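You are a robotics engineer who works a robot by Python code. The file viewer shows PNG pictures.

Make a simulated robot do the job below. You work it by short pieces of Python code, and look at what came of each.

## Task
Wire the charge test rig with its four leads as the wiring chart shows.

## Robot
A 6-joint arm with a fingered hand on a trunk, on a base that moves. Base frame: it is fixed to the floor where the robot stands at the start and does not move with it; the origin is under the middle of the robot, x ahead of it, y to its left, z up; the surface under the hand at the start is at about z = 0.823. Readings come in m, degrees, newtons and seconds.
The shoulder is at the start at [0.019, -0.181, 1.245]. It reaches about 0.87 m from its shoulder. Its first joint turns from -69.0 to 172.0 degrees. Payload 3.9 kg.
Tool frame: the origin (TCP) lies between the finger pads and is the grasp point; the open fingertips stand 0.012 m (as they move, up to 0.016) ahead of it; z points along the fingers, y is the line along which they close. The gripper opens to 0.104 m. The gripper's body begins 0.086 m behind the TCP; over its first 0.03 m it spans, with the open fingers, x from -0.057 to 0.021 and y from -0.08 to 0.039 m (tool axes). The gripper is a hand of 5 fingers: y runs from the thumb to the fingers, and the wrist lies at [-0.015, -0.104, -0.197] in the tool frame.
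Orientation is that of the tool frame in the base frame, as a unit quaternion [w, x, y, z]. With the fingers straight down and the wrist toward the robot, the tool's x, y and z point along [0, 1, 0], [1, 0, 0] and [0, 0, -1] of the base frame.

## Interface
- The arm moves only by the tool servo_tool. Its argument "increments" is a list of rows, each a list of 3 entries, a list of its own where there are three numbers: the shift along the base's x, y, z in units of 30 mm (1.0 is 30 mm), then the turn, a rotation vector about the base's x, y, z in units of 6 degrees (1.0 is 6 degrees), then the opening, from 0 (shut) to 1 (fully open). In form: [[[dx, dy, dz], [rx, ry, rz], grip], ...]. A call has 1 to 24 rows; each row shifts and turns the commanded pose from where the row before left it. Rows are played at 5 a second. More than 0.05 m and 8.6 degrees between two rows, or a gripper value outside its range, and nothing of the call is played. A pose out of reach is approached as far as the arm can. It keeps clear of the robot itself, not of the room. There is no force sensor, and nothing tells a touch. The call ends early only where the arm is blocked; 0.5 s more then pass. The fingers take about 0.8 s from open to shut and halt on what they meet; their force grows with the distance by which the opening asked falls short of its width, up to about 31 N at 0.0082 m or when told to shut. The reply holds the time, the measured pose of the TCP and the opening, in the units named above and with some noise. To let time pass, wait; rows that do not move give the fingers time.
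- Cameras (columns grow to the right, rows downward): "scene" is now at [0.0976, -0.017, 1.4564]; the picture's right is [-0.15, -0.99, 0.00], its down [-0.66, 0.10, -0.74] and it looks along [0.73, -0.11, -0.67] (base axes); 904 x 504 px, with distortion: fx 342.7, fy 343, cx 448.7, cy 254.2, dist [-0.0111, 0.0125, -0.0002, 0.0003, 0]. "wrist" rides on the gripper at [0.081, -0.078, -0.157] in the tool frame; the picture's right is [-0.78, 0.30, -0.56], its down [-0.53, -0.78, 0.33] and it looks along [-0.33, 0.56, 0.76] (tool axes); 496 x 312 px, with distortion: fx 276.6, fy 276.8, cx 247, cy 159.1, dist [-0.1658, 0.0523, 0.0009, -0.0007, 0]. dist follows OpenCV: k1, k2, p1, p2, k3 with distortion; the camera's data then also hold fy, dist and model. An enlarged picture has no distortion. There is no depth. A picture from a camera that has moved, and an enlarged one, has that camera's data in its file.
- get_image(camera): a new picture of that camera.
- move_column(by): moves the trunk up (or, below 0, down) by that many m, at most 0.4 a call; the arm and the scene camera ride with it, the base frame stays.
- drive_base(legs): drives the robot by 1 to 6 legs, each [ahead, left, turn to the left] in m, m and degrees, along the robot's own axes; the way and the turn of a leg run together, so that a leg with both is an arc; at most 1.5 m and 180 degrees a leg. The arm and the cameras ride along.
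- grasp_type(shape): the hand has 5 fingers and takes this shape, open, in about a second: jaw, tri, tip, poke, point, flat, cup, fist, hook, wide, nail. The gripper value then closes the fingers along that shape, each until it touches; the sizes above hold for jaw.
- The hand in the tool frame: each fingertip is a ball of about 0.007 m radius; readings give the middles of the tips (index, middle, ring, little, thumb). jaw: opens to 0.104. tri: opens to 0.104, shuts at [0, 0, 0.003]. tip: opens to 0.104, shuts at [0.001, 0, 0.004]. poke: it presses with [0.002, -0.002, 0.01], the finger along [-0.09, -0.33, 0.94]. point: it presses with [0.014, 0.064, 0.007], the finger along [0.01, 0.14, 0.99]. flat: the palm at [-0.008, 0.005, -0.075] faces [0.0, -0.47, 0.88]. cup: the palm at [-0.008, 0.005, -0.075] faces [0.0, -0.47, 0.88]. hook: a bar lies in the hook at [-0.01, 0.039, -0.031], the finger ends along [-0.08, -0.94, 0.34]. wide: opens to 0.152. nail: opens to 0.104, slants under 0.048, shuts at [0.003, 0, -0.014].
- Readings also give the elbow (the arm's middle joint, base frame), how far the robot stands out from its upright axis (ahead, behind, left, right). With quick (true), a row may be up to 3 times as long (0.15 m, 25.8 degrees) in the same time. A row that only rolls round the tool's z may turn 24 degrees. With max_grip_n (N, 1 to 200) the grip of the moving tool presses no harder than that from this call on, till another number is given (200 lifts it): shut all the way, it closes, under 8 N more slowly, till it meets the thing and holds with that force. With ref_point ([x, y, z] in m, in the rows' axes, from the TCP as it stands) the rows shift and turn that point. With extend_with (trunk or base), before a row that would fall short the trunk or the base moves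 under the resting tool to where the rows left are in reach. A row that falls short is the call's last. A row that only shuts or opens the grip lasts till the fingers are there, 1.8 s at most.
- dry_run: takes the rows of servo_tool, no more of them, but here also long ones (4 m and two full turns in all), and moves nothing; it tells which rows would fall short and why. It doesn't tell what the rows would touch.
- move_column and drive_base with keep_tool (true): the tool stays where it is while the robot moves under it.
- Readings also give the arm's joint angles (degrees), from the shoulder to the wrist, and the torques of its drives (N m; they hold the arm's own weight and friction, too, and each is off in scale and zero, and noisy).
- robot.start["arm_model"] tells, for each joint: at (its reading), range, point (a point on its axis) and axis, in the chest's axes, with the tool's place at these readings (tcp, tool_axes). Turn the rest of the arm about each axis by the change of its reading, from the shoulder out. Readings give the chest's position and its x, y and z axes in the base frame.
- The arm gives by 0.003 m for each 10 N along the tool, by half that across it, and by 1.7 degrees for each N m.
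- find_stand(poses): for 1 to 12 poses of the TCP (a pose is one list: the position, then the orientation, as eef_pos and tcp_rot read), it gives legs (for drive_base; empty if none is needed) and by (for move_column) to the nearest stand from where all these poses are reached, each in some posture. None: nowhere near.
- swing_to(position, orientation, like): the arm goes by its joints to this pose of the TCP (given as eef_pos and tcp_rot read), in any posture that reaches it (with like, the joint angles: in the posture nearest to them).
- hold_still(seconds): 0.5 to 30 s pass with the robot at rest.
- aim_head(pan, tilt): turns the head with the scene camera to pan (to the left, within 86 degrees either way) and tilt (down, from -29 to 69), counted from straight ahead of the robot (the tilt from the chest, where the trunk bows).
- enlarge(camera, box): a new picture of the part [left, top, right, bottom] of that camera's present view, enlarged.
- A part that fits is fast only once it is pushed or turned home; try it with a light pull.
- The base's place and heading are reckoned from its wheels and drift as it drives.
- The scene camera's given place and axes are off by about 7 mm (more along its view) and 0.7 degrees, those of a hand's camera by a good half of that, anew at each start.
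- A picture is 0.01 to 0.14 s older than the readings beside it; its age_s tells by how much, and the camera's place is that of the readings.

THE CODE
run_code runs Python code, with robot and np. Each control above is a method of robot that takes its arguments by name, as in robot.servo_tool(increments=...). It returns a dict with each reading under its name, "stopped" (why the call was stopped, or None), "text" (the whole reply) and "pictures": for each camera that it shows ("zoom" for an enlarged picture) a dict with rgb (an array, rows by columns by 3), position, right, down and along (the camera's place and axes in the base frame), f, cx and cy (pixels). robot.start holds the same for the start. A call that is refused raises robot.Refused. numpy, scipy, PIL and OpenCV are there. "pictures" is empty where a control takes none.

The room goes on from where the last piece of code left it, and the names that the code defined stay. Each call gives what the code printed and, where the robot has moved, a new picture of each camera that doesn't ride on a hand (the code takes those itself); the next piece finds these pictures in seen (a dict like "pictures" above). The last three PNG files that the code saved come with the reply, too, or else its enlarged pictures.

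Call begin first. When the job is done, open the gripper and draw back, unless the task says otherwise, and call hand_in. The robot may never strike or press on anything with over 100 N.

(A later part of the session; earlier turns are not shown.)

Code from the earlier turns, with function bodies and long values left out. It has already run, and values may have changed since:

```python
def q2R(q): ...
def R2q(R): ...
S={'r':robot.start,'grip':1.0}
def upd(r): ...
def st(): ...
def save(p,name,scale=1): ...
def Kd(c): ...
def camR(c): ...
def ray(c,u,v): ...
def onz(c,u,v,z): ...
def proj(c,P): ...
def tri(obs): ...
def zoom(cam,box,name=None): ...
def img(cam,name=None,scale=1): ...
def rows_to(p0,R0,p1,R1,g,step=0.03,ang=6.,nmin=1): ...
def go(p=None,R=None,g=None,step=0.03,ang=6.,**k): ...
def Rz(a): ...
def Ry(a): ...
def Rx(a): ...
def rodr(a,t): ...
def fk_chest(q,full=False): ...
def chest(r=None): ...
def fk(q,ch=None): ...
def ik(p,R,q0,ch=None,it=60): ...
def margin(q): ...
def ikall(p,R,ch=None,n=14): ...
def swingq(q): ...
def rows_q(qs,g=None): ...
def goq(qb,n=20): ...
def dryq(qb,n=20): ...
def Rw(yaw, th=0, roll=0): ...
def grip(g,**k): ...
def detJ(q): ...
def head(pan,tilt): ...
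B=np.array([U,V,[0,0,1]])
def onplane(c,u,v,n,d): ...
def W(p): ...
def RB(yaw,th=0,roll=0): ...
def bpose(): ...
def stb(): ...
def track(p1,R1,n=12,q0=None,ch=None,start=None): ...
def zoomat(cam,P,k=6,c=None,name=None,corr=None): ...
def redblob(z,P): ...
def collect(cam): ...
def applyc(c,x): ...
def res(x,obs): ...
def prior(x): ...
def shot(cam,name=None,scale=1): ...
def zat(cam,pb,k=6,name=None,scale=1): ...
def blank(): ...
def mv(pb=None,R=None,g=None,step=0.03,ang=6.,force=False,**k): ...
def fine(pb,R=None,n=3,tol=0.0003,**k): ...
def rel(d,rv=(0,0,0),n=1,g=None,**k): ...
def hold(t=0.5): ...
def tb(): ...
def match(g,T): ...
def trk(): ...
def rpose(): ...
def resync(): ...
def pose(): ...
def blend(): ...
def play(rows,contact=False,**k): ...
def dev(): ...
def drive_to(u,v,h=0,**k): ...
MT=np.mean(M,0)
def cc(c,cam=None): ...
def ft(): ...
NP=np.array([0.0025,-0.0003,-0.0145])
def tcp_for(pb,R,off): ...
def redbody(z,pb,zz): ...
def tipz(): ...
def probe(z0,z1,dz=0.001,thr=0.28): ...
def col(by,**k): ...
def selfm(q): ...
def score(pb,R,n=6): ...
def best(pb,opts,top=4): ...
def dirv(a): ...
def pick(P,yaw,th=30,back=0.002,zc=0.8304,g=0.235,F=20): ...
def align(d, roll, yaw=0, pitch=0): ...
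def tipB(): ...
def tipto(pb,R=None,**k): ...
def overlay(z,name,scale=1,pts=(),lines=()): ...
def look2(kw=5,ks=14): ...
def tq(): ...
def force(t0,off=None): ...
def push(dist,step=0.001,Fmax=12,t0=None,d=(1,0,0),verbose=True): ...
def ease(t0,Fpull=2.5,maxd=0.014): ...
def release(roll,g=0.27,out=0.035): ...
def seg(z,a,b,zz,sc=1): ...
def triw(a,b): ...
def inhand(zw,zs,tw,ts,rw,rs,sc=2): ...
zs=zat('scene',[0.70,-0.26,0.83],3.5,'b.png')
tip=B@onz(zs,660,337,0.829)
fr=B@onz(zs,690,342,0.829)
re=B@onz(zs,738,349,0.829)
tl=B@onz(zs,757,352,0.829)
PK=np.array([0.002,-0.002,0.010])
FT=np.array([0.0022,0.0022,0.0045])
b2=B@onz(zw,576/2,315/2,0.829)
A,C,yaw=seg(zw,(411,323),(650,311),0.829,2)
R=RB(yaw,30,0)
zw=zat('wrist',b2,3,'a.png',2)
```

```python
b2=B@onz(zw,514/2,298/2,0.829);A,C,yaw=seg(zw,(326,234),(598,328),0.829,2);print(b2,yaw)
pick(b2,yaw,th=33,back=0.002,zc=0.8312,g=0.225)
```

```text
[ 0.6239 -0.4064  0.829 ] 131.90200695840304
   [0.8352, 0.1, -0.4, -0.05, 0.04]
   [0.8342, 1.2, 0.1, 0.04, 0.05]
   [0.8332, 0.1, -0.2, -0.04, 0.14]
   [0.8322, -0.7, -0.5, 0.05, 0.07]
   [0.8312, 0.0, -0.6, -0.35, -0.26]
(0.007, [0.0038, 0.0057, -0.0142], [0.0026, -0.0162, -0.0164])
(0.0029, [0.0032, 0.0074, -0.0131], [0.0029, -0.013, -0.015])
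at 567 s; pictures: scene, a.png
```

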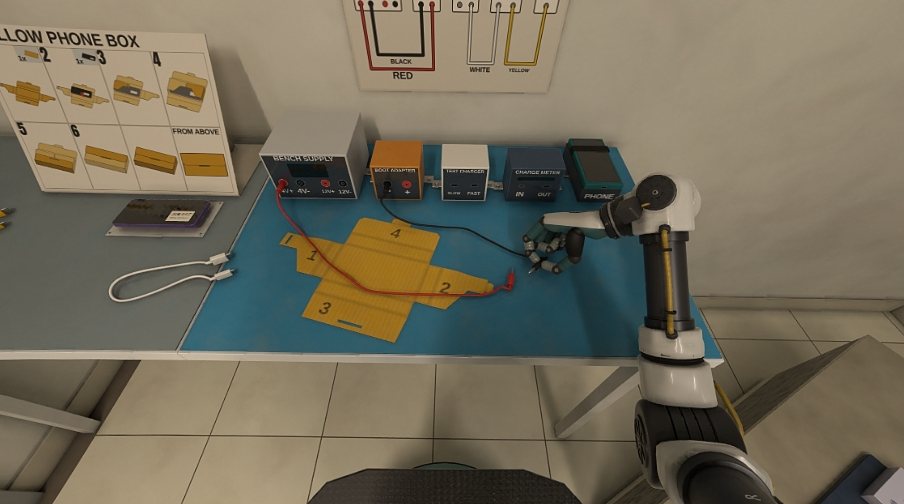

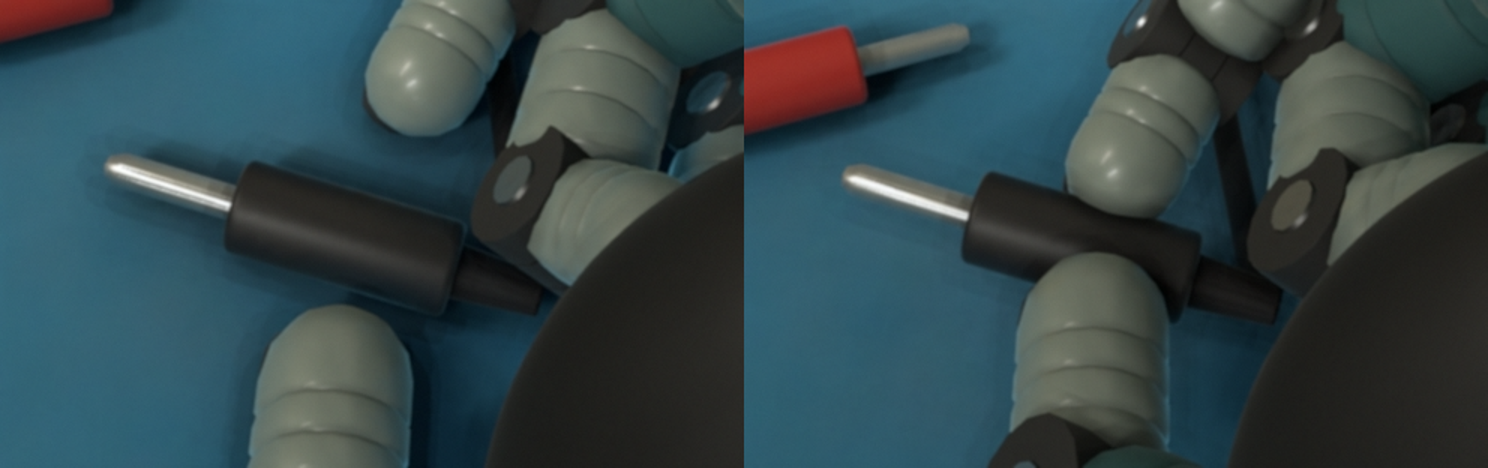

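```python
R=RB(100,33,10);mv(tcp_for([0.62,-0.37,0.92],R,NP),R,step=0.012,ang=3)
drive_to(0.08,-0.12,0,keep_tool=True)
R=RB(50,33,30);mv(tcp_for([0.61,-0.33,0.94],R,NP),R,step=0.012,ang=3)
drive_to(0.08,0.10,0)
head(-20,45)
R=RB(20,33,45);mv(tcp_for([0.63,-0.08,0.93],R,NP),R,step=0.012,ang=3)
zs=zat('scene',[0.70,-0.1,0.85],3.5,'b.png');print(ft())
```

```text
t 572.8 tcpB [ 0.6171 -0.3645  0.9067] w 0.0022 J [  38.1   28.   103.    60.4 -100.5   25. ] baseB [ 0.0787 -0.1265] -0.1 chestz 1.1495
Traceback (most recent call last):
  File "code93", line 4, in <module>
    R=RB(50,33,30);mv(tcp_for([0.61,-0.33,0.94],R,NP),R,step=0.012,ang=3)
                   ~~^^^^^^^^^^^^^^^^^^^^^^^^^^^^^^^^^^^^^^^^^^^^^^^^^^^^
  File "code28", line 16, in mv
    if (me>2e-3 or mm<0.5 or ms<0.025): raise RuntimeError(f'path bad q={np.round(q[idx])} margin={mm:.1f} err={me:.4f} sv={ms:.3f}')
                                        ^^^^^^^^^^^^^^^^^^^^^^^^^^^^^^^^^^^^^^^^^^^^^^^^^^^^^^^^^^^^^^^^^^^^^^^^^^^^^^^^^^^^^^^^^^^^^
RuntimeError: path bad q=[  38.   11.  115.   27. -115.   74.] margin=0.0 err=0.0277 sv=0.087
at 573 s; pictures: scene
```

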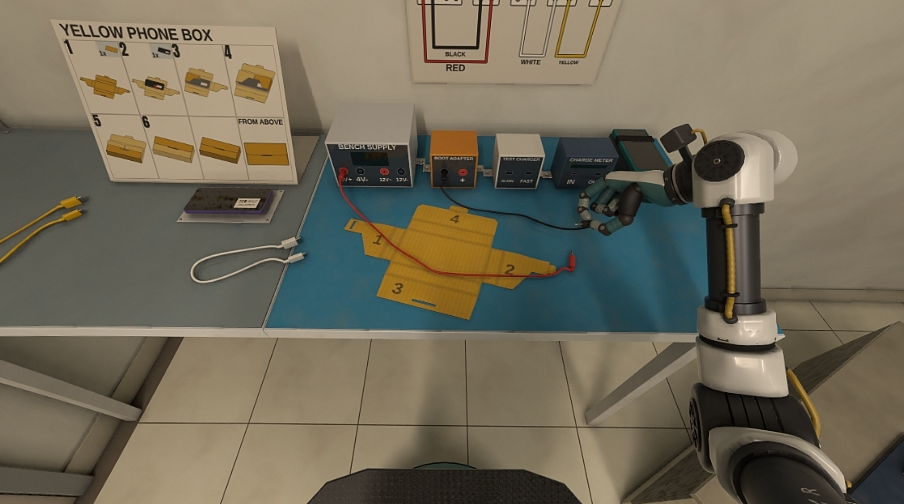

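```python
col(0.06,keep_tool=True)
R=RB(50,33,10);mv(tcp_for([0.62,-0.35,0.94],R,NP),R,step=0.012,ang=3)
drive_to(0.06,0.11,0)
head(-20,45)
R=RB(20,33,20);mv(tcp_for([0.63,-0.10,0.93],R,NP),R,step=0.012,ang=3)
drive_to(0.06,0.22,0)
zs=zat('scene',[0.70,-0.1,0.85],3.5,'b.png');print(ft())
```

```text
t 574.5 tcpB [ 0.6178 -0.3632  0.9056] w 0.0022 J [ 32.4  24.2  95.6  55.3 -94.8  16.9] baseB [ 0.0787 -0.1266] -0.1 chestz 1.2078
t 580.5 tcpB [ 0.6214 -0.3432  0.927 ] w 0.0022 J [ 23.8   4.6 114.6   6.  -94.9  56.2] baseB [0.059  0.1107] 0.0 chestz 1.2071
t 586.2 tcpB [ 0.6344 -0.0937  0.9174] w 0.0022 J [ 30.5  -6.8 101.9 -16.5 -96.5  80.7] baseB [0.06   0.2231] -0.5 chestz 1.2076
(0.0022, [0.0082, 0.0058, -0.0126], [0.0039, -0.0135, -0.0139])
at 586 s; pictures: scene, b.png
```

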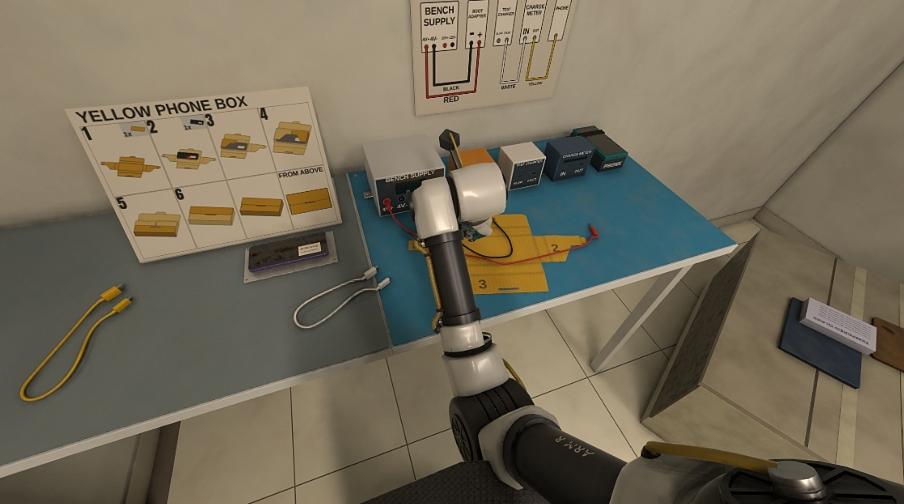

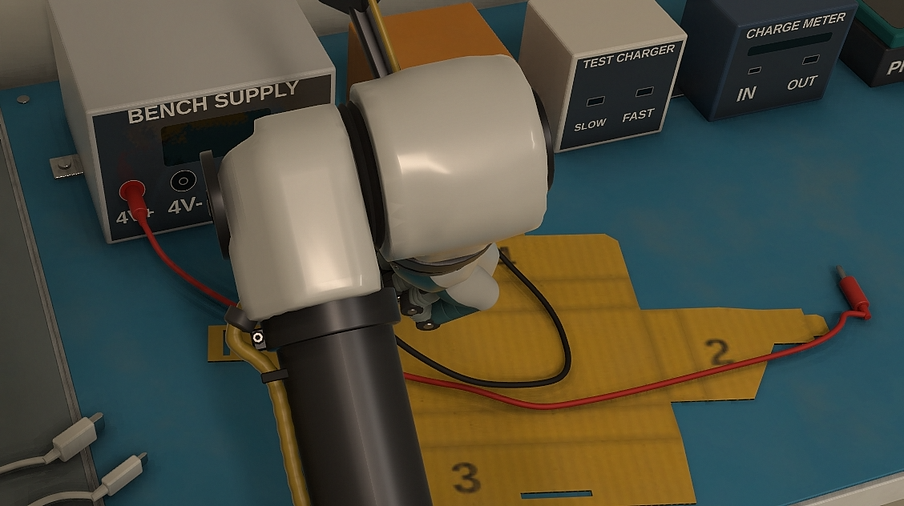

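```python
R=RB(5,33,45);mv(tcp_for([0.70,0.04,0.89],R,NP),R,step=0.012,ang=3)
drive_to(0.14,0.34,0,keep_tool=True);col(-0.055,keep_tool=True)
head(-22,42)
R=RB(3,33,70);mv(tcp_for([0.745,0.062,0.872],R,NP),R,step=0.012,ang=3);hold();stb();print(ft())
SOCK=np.array([0.808,0.067,0.868])
zw0=zat('wrist',SOCK,4,'c.png',2)
zw=zat('wrist',tipz()+[0.015,0,0],5,'a.png',2);zs=zat('scene',tipz()+[0.03,0.0,0],14,'b.png')
```

```text
t 593.0 tcpB [0.7046 0.0498 0.8806] w 0.0022 J [ 25.7  18.3 101.3  23.  -97.2 112.6] baseB [0.1391 0.3468] 0.7 chestz 1.2089
t 594.6 tcpB [0.7072 0.0544 0.8819] w 0.0022 J [  31.2   21.1  108.4   26.8 -106.   116.6] baseB [0.139  0.3468] 0.7 chestz 1.1559
t 598.4 tcpB [0.7503 0.0753 0.8666] w 0.0008 J [ 34.6  26.2  93.6  52.3 -93.2 125.5] baseB [0.139  0.3468] 0.7 chestz 1.1559
(0.0008, [0.0037, 0.0067, -0.0124], [0.0023, -0.0142, -0.0145])
at 598 s; pictures: scene, c.png, a.png, b.png
```

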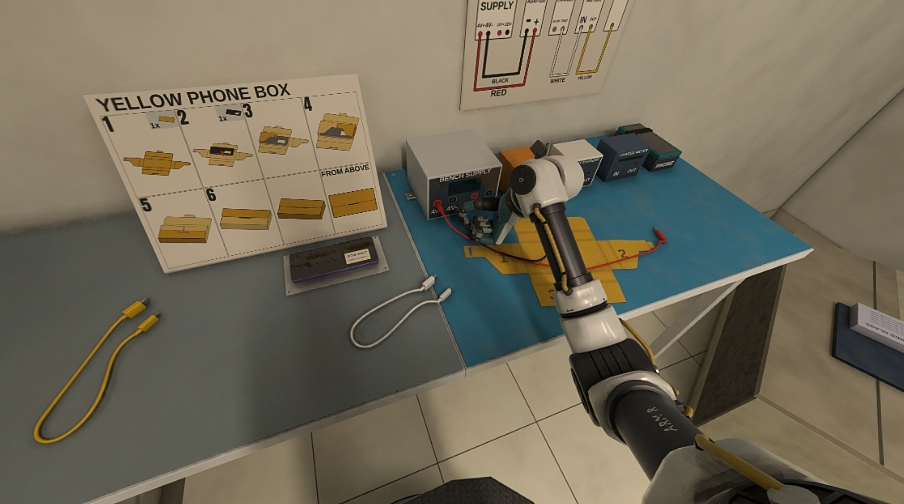

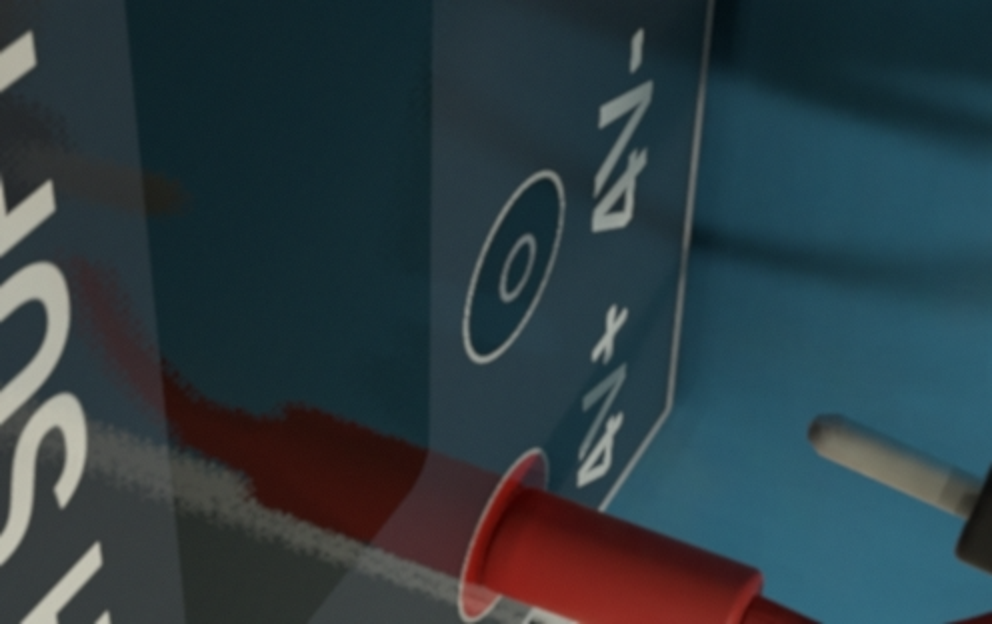

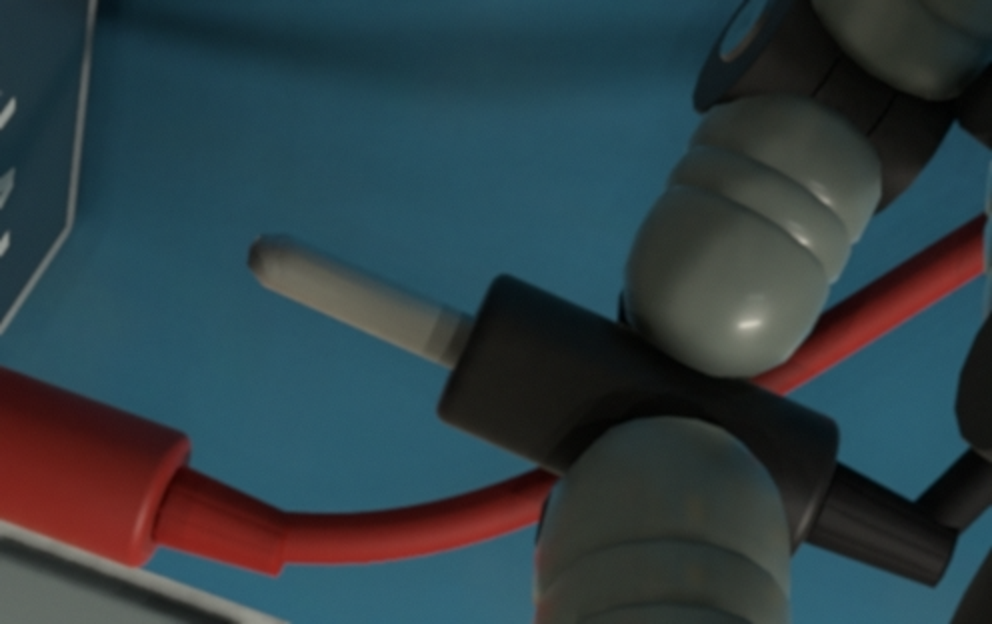

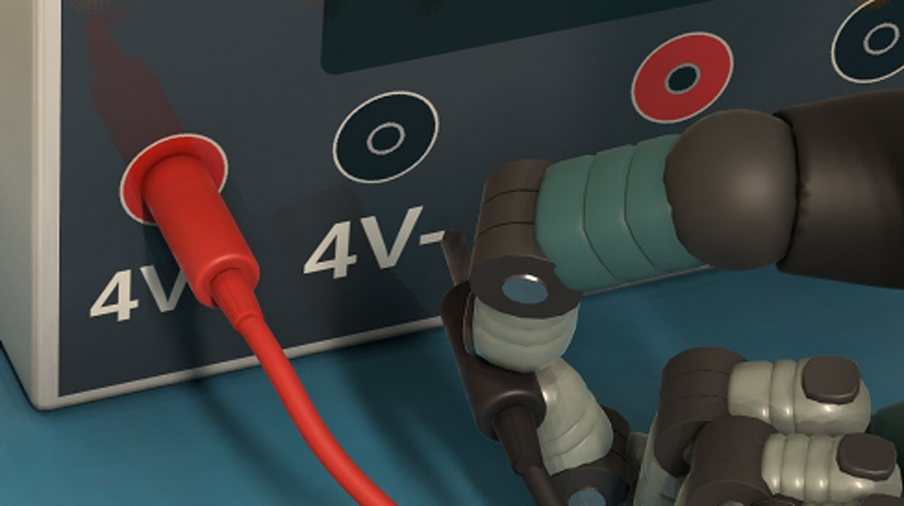

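```python
inhand(zw,zs,(251,255),(453,238),(945,557),(527,462))
TIP,DIR=inhand(zw,zs,(251,255),(453,238),(818,502),(514,419))
P,e=triw((zw0,518/2,268/2),(zs,386,137));SOCK=B@P;print(SOCK,e)
print('face dir',seg(zs,(386,137),(880,38),SOCK[2]))
R=align(DIR,70);print(score(tcp_for(SOCK+[0.025,0,0],R,TIP),R))
tipto(SOCK-[0.018,0,0],R,step=0.005,ang=2);tipto(SOCK-[0.005,0,0],R,step=0.004);hold();stb()
zw,zs=look2()
```

```text
tip tool [ 0.0303 -0.0026  0.0008] dir [0.9297 0.0339 0.3667] len 0.051 err [-1.  -0.5 -0.8] [-0.2 -0.2 -0.1] th 21.5 yaw 1.9
tip tool [ 0.0303 -0.0026  0.0008] dir [0.9287 0.0355 0.3691] len 0.0416 err [-1.  -0.5 -0.8] [-0.4 -0.3 -0.3] th 21.7 yaw 2.0
[0.8071 0.0608 0.8691] [0. 0. 0.]
face dir (array([0.8071, 0.0608, 0.8691]), array([ 0.8062, -0.0267,  0.8691]), np.float64(89.41027344796355))
(19.81514182805813, array([ 52.5598,  21.3107,   0.    ,  64.0735,  48.4288, -95.0469, 105.5899]))
t 601.5 tcpB [0.7739 0.0695 0.8622] w 0.0008 J [ 44.9  24.1  77.4  52.7 -97.5 111.7] baseB [0.139  0.3468] 0.7 chestz 1.1548
at 602 s; pictures: scene, a.png, b.png
```

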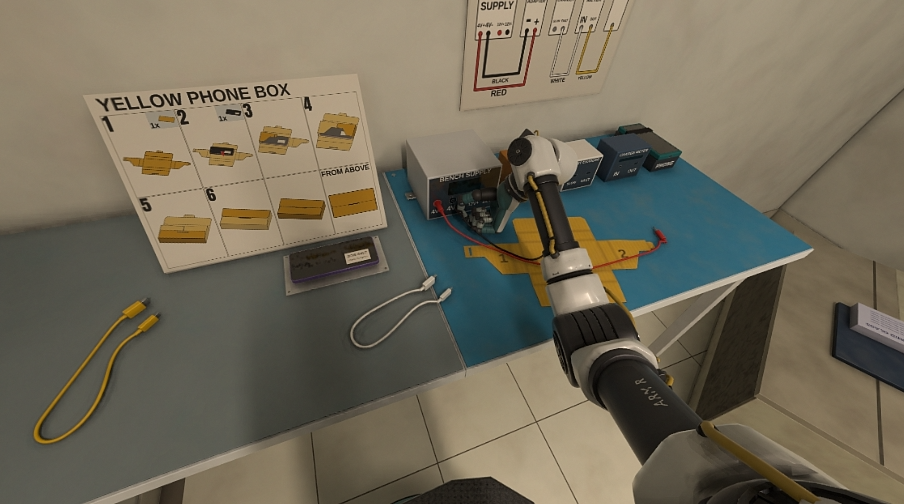

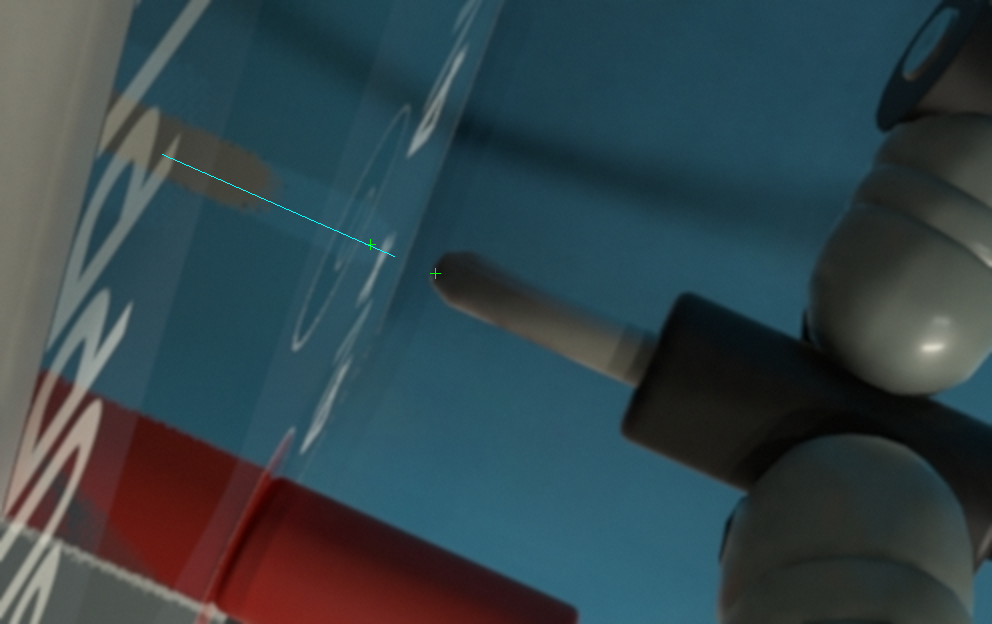

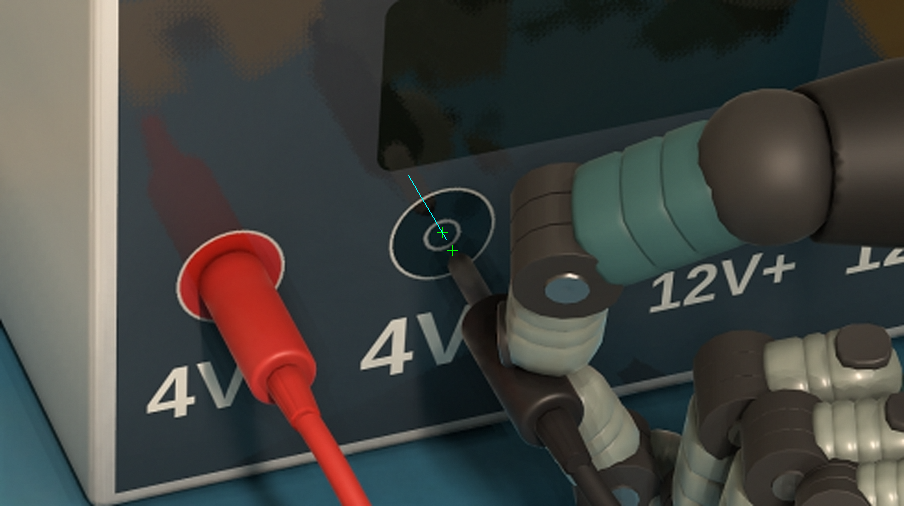

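```python
rel([0.002,0,0]);hold()
t0=push(0.009,0.0015,7)
if force(t0)[0]<6: push(0.021,0.0015,19,t0)
zs=zat('scene',SOCK-[0.005,0.0,0],20,'b.png');zw=zat('wrist',SOCK-[0.01,0,0],4,'a.png',1.5);print(ft())
```

```text
[-1.4  0.3 -0.1] [ 0.6  0.1 -1.5] [ 0.3 -0.2 -0.2]
[ 0.1  0.3 -0.1] [-0.2 -0.7 -0.4] [ 0.1 -0.2 -0.3]
[ 1.6  0.3 -0.1] [ 0.1  0.9 -1.2] [-0.  -0.2  0.1]
[ 3.1  0.3 -0.1] [-0.8 -0.5  0.1] [ 0.1 -0.3  0. ]
[ 4.6  0.3 -0.1] [-0.1  1.   0.4] [ 1.2 -0.2  0.6]
[ 6.1  0.3 -0.1] [-1.4  1.1  0.3] [ 1.2 -0.2  1.1]
[ 7.6  0.3 -0.1] [-2.6 -0.5 -0.1] [2.5 0.1 1.5]
[ 9.1  0.3 -0.1] [-2.9  0.2  0.2] [1.  0.1 0.4]
[10.6  0.3 -0.1] [-2.1 -0.3 -0.8] [ 1.8  0.1 -0.2]
[12.1  0.3 -0.1] [-2.   0.3 -0.4] [2.7 0.2 2.3]
[13.6  0.3 -0.1] [-1.7  0.9 -0.6] [ 3.9 -0.7  1.8]
[15.1  0.3 -0.1] [-2.  -0.2 -0.6] [ 7.  -1.4  1.5]
[16.6  0.3 -0.1] [-3.4 -0.1 -0.7] [ 7.9 -0.6  2.3]
[18.1  0.3 -0.1] [-5.2 -0.3 -2.2] [ 9.9 -0.4  1.5]
[19.6  0.3 -0.1] [-3.5  0.3  0.4] [12.8 -0.2  1.3]
[21.1  0.3 -0.1] [-5.2 -0.1  0.3] [13.9 -1.   1.4]
[22.6  0.3 -0.1] [-4.9  0.6 -0.6] [14.6 -0.8  2. ]
[24.1  0.3 -0.1] [-5.9 -0.2 -0.5] [15.8 -1.1  0.9]
[25.6  0.3 -0.1] [-5.2  0.5 -1.6] [11.3 -0.7  1.2]
[27.1  0.3 -0.1] [-6.3  0.6 -1.6] [13.4  0.   1. ]
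(0.0002, [0.0038, 0.0064, -0.0126], [0.0012, -0.013, -0.0142])
at 613 s; pictures: scene, b.png, a.png
```

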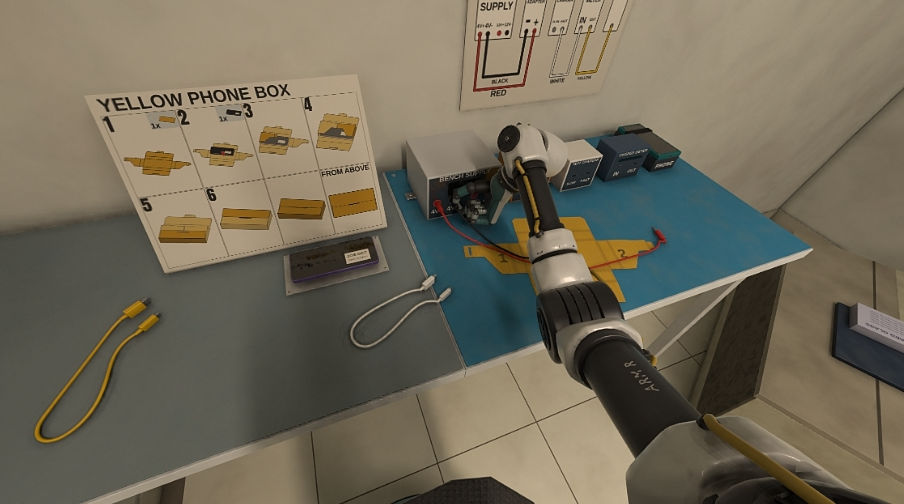

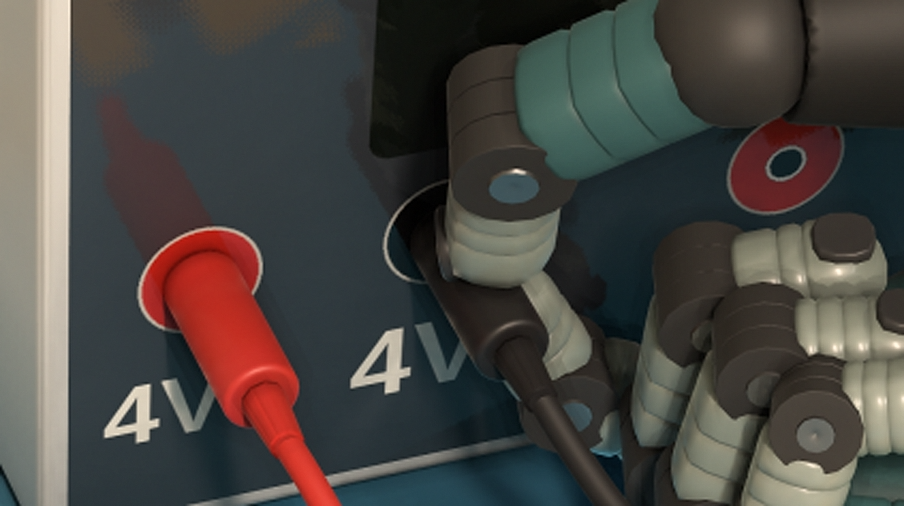

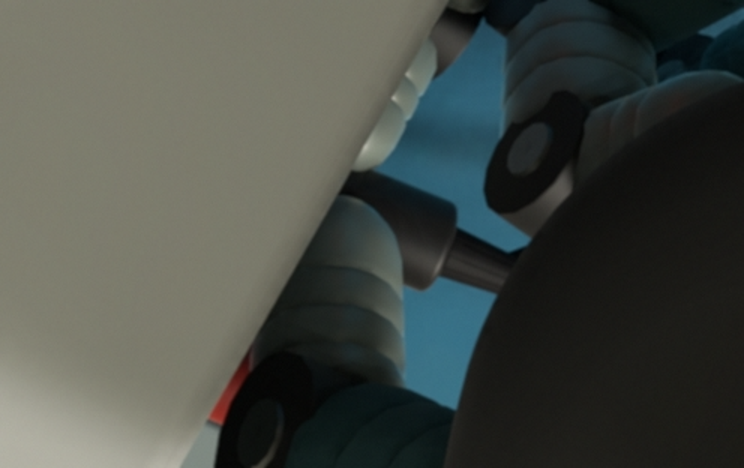

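```python
push(0.002,0.001,19,t0)
rel([-0.007,0,0],n=4,contact=True);print(force(t0),dev())
release(70)
def sight(pb,name='a.png',k=5,du=0.012):
    # put the wrist camera just before the panel, above the socket
    R=RB(0,35,40);c=np.array(pb)+[-du,-0.03,0.21]
    mv(tcp_for(c,R,MT[:3]),R,step=0.02);hold();print('tcp',B@pose()[0])
    return zat('wrist',np.array(pb)-[0.008,0,0],k,name,2)
z=sight(SOCK+[0,0.018,0],k=5)
```

```text
[28.1  0.3 -0.1] [-7.2  0.6 -1.5] [16.3 -0.2  1.4]
[29.1  0.3 -0.1] [-8.8  0.7  0.3] [18.5 -1.   1.6]
[2.7287 0.5956 2.3532] [-1.2  0.7 -1.2]
resync, off by [-0.0096 -0.0027 -0.0003] []
OFF by [-0.0096 -0.0027 -0.0003]
tcp [0.8099 0.0993 0.8949]
at 622 s; pictures: scene, a.png
```

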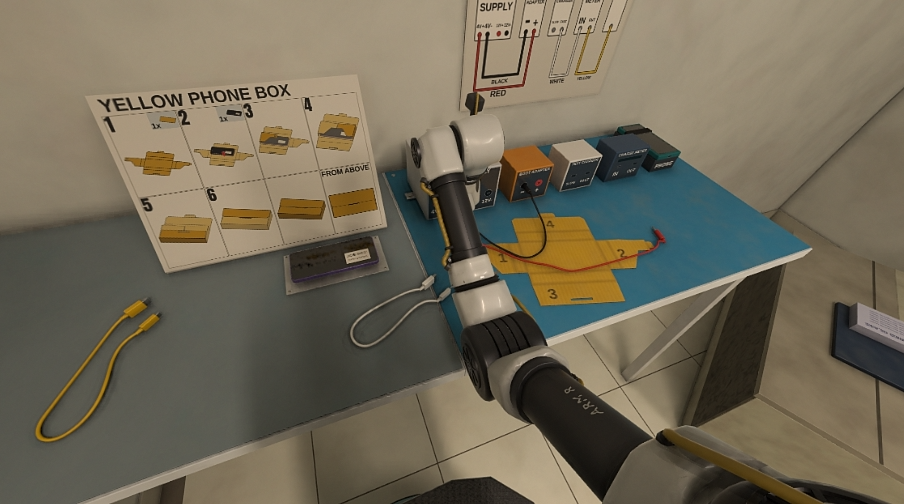

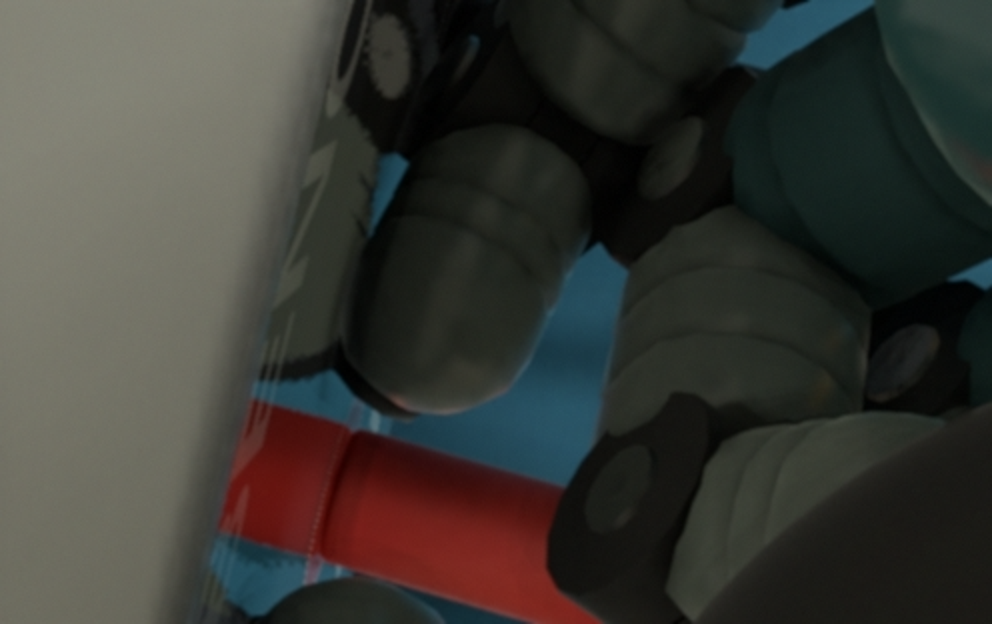

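```python
print(S['r']['joint torques'])
rel([-0.04,0,0.005],n=4,contact=True);hold();resync()
HP=np.array([[0.003,0.02,-0.014,0.008],[0.003,-0.02,-0.015,0.008],[0.003,0.04,-0.02,0.008],[0.003,-0.045,-0.017,0.009],[0.012,0.032,-0.08,0.012],[-0.045,0.03,-0.085,0.012],[-0.043,0.01,-0.055,0.008],[0.005,-0.045,-0.07,0.015],[0.085,-0.085,-0.167,0.028],[-0.015,-0.104,-0.197,0.065]])
def clear(pb,R,face=0.807):
    P=np.array(pb)+(B@R@HP[:,:3].T).T;r=HP[:,3]
    dz=P[:,2]-r-0.8232
    top=np.where(P[:,1]>-0.07,0.94,0.916)
    dd=np.hypot(np.maximum(face-P[:,0],0),np.maximum(P[:,2]-top,0))-r
    return round(float(dz.min()),4),round(float(dd.min()),4)
def sight(pb,name='a.png',k=5,du=0.015,th=15):
    R=RB(0,th,30);c=np.array(pb)+[-du,-0.02,0.23];T=tcp_for(c,R,MT[:3])
    cl=clear(T,R);print('tcp',T,'clear',cl);assert cl[1]>0.012
    mv(T,R,step=0.02);hold()
    return zat('wrist',np.array(pb)-[0.008,0,0],k,name,2)
z=sight(SOCK+[0,0.018,0],k=4);stb()
```

```text
[23.32, -0.93, -0.31, 7.91, 0.37, 4.96, 0.23]
tcp [0.7552 0.0782 0.9106] clear (0.0768, 0.0445)
Traceback (most recent call last):
  File "code99", line 16, in <module>
    z=sight(SOCK+[0,0.018,0],k=4);stb()
  File "code99", line 14, in sight
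    mv(T,R,step=0.02);hold()
    ~~^^^^^^^^^^^^^^^
  File "code28", line 16, in mv
    if (me>2e-3 or mm<0.5 or ms<0.025): raise RuntimeError(f'path bad q={np.round(q[idx])} margin={mm:.1f} err={me:.4f} sv={ms:.3f}')
                                        ^^^^^^^^^^^^^^^^^^^^^^^^^^^^^^^^^^^^^^^^^^^^^^^^^^^^^^^^^^^^^^^^^^^^^^^^^^^^^^^^^^^^^^^^^^^^^
RuntimeError: path bad q=[  53.    5.   82.   -5. -115.   93.] margin=0.0 err=0.0098 sv=0.128
at 624 s; pictures: scene
```

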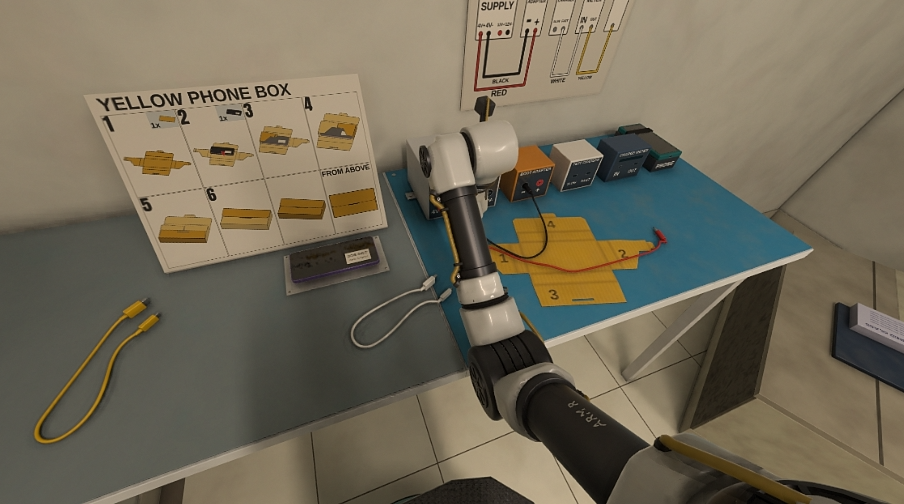

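```python
col(0.06,keep_tool=True)
z=sight(SOCK+[0,0.018,0],k=4,th=18);stb()
```

```text
t 625.6 tcpB [0.7789 0.1028 0.8993] w 0.0282 J [ 37.9   2.9  85.7   0.2 -93.3 111.6] baseB [0.139  0.3468] 0.7 chestz 1.2121
tcp [0.7643 0.079  0.9091] clear (0.0752, 0.0362)
t 627.3 tcpB [0.7647 0.0782 0.91  ] w 0.0282 J [  46.8    3.7   75.8   -5.3 -104.5   96.1] baseB [0.139  0.3468] 0.7 chestz 1.2121
at 627 s; pictures: scene, a.png
```

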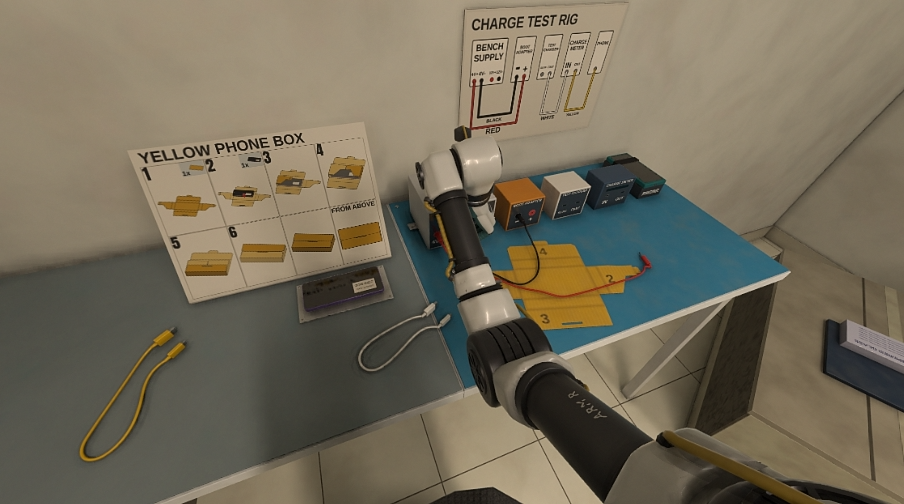

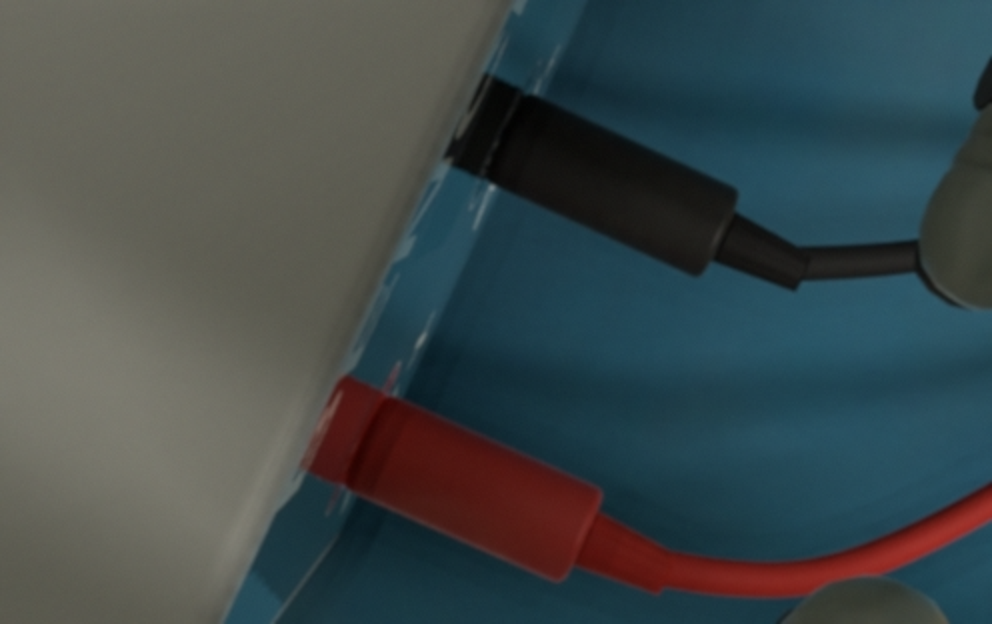

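```python
mv([0.68,0.03,0.96],RB(10,35,15))
drive_to(0.09,-0.04,0)
head(-15,45)
R=RB(-10,32,0)
mv(tcp_for([0.57,-0.355,0.88],R,NP),R);stb()
zc=zat('wrist',[0.60,-0.36,0.829],2.5,'a.png',2);P,a=redbody(zc,[0.60,-0.36,0.829],0.829);print(P,a)
```

```text
t 632.1 tcpB [0.68   0.0298 0.9604] w 0.0282 J [  27.     8.7  112.1  -11.4 -102.5   89.4] baseB [ 0.0829 -0.0468] -0.5 chestz 1.2123
t 634.5 tcpB [ 0.5752 -0.3556  0.8654] w 0.0282 J [ 15.3  -9.  101.1 -50.2 -87.  100.6] baseB [ 0.0829 -0.0468] -0.5 chestz 1.2128
[ 0.5926 -0.3611  0.829 ] -12.595677774269893
at 635 s; pictures: scene, a.png
```

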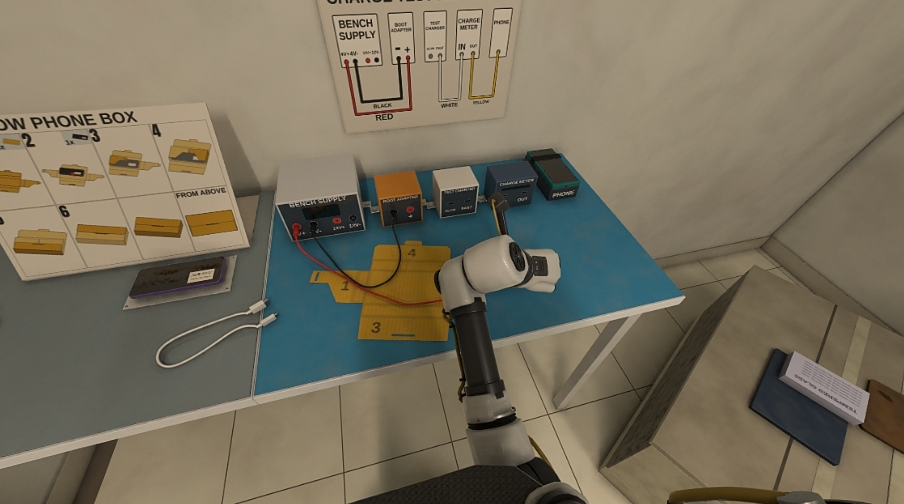

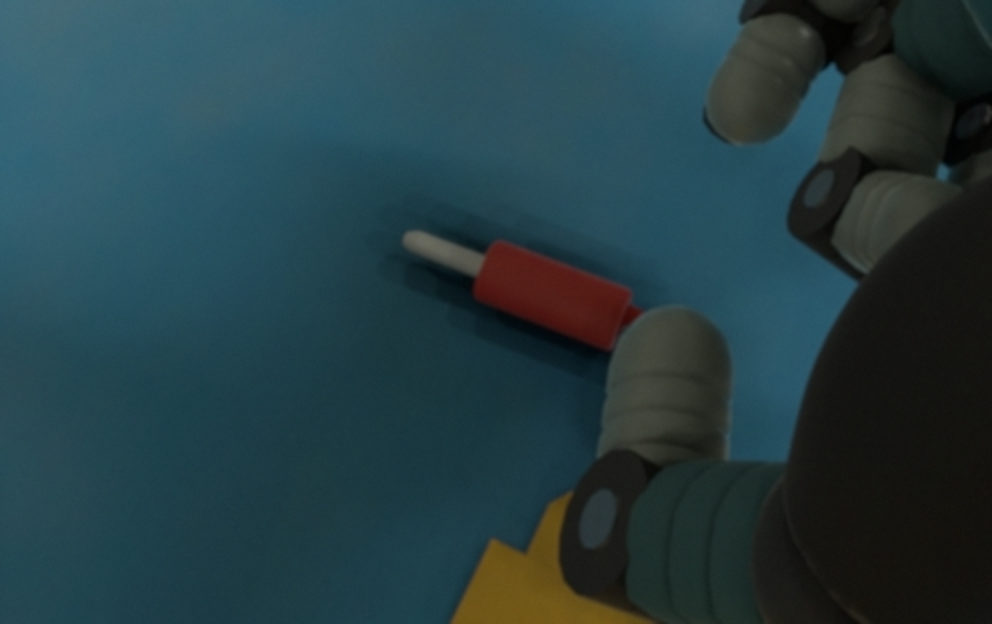

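```python
pick(P,a,th=33,back=0.0015,zc=0.8312,g=0.215)
```

```text
[0.8351, 0.1, -0.2, -0.13, 0.18]
   [0.8341, 1.3, -0.6, -0.16, 0.16]
   [0.8331, -0.0, -0.2, -0.19, 0.22]
   [0.8321, 0.7, -0.2, -0.01, 0.23]
   [0.8311, 0.9, -0.2, -0.13, 0.2]
(0.0053, [0.0037, 0.0082, -0.0146], [0.003, -0.0116, -0.0153])
(0.0037, [0.0037, 0.0082, -0.0131], [0.0033, -0.0119, -0.0155])
at 644 s; pictures: scene, a.png
```

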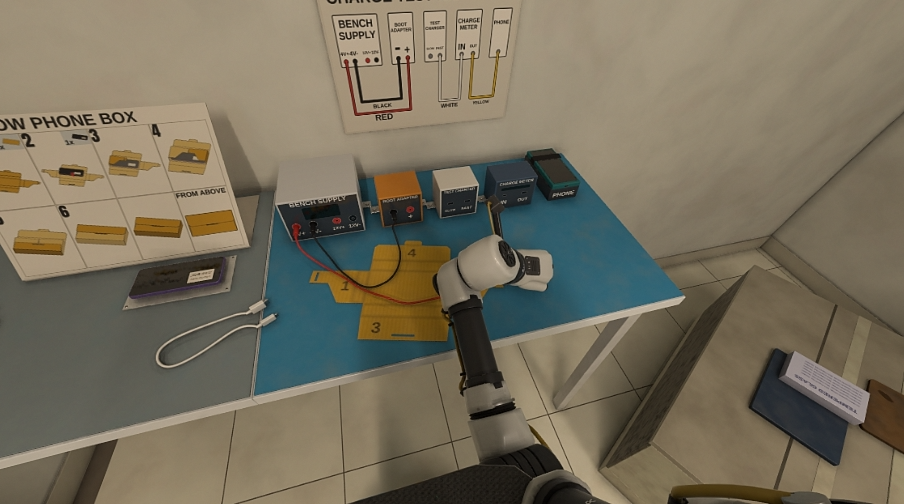

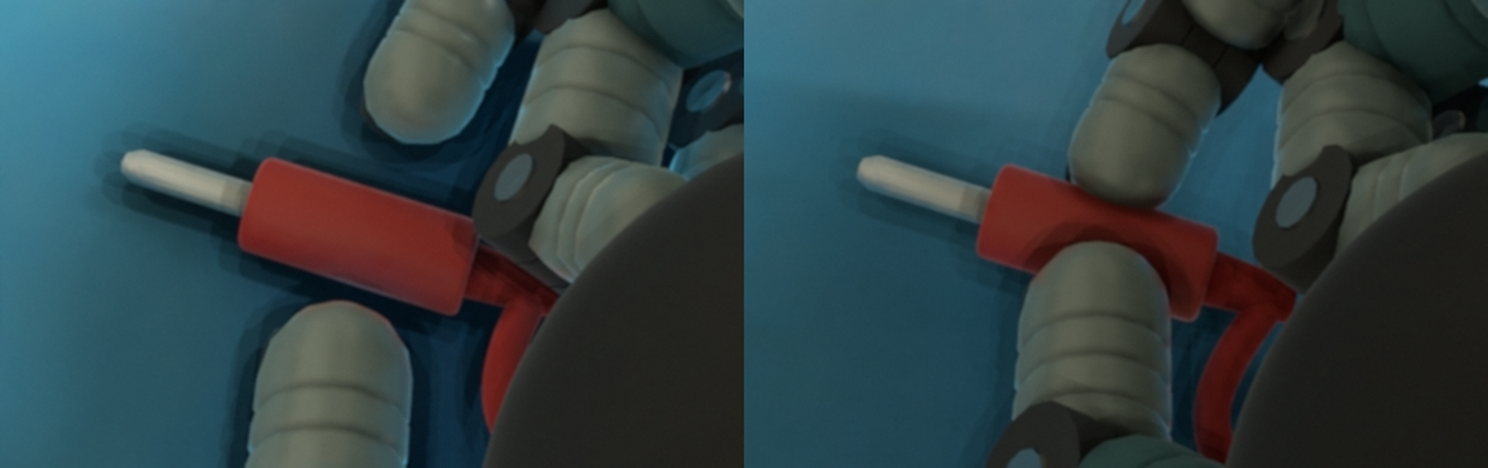

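```python
R=RB(0,33,20);mv(tcp_for([0.66,-0.28,0.90],R,NP),R,step=0.012,ang=3)
R=RB(3,33,45);mv(tcp_for([0.70,-0.19,0.89],R,NP),R,step=0.012,ang=3)
drive_to(0.14,0.115,0,keep_tool=True);col(-0.055,keep_tool=True)
head(-22,42)
R=RB(3,33,70);mv(tcp_for([0.745,-0.165,0.872],R,NP),R,step=0.012,ang=3);hold();stb();print(ft())
SOCK=np.array([0.806,-0.162,0.868])
zw0=zat('wrist',SOCK,4,'c.png',2)
zw=zat('wrist',tipz()+[0.015,0,0],5,'a.png',2);zs=zat('scene',tipz()+[0.03,0.0,0],14,'b.png')
```

```text
t 653.1 tcpB [ 0.7052 -0.1806  0.8804] w 0.0033 J [ 25.4  17.8 100.9  21.6 -96.9 113.8] baseB [0.136  0.1162] -0.1 chestz 1.2111
t 654.7 tcpB [ 0.7048 -0.1803  0.8814] w 0.0033 J [  31.1   20.6  108.4   25.3 -106.3  117.7] baseB [0.136  0.1161] -0.1 chestz 1.1574
t 659.2 tcpB [ 0.7509 -0.1523  0.866 ] w 0.0033 J [ 35.3  24.8  92.9  51.  -93.8 124.5] baseB [0.136  0.1161] -0.1 chestz 1.1574
(0.0033, [0.0044, 0.0067, -0.0123], [0.0027, -0.0117, -0.0151])
at 659 s; pictures: scene, c.png, a.png, b.png
```

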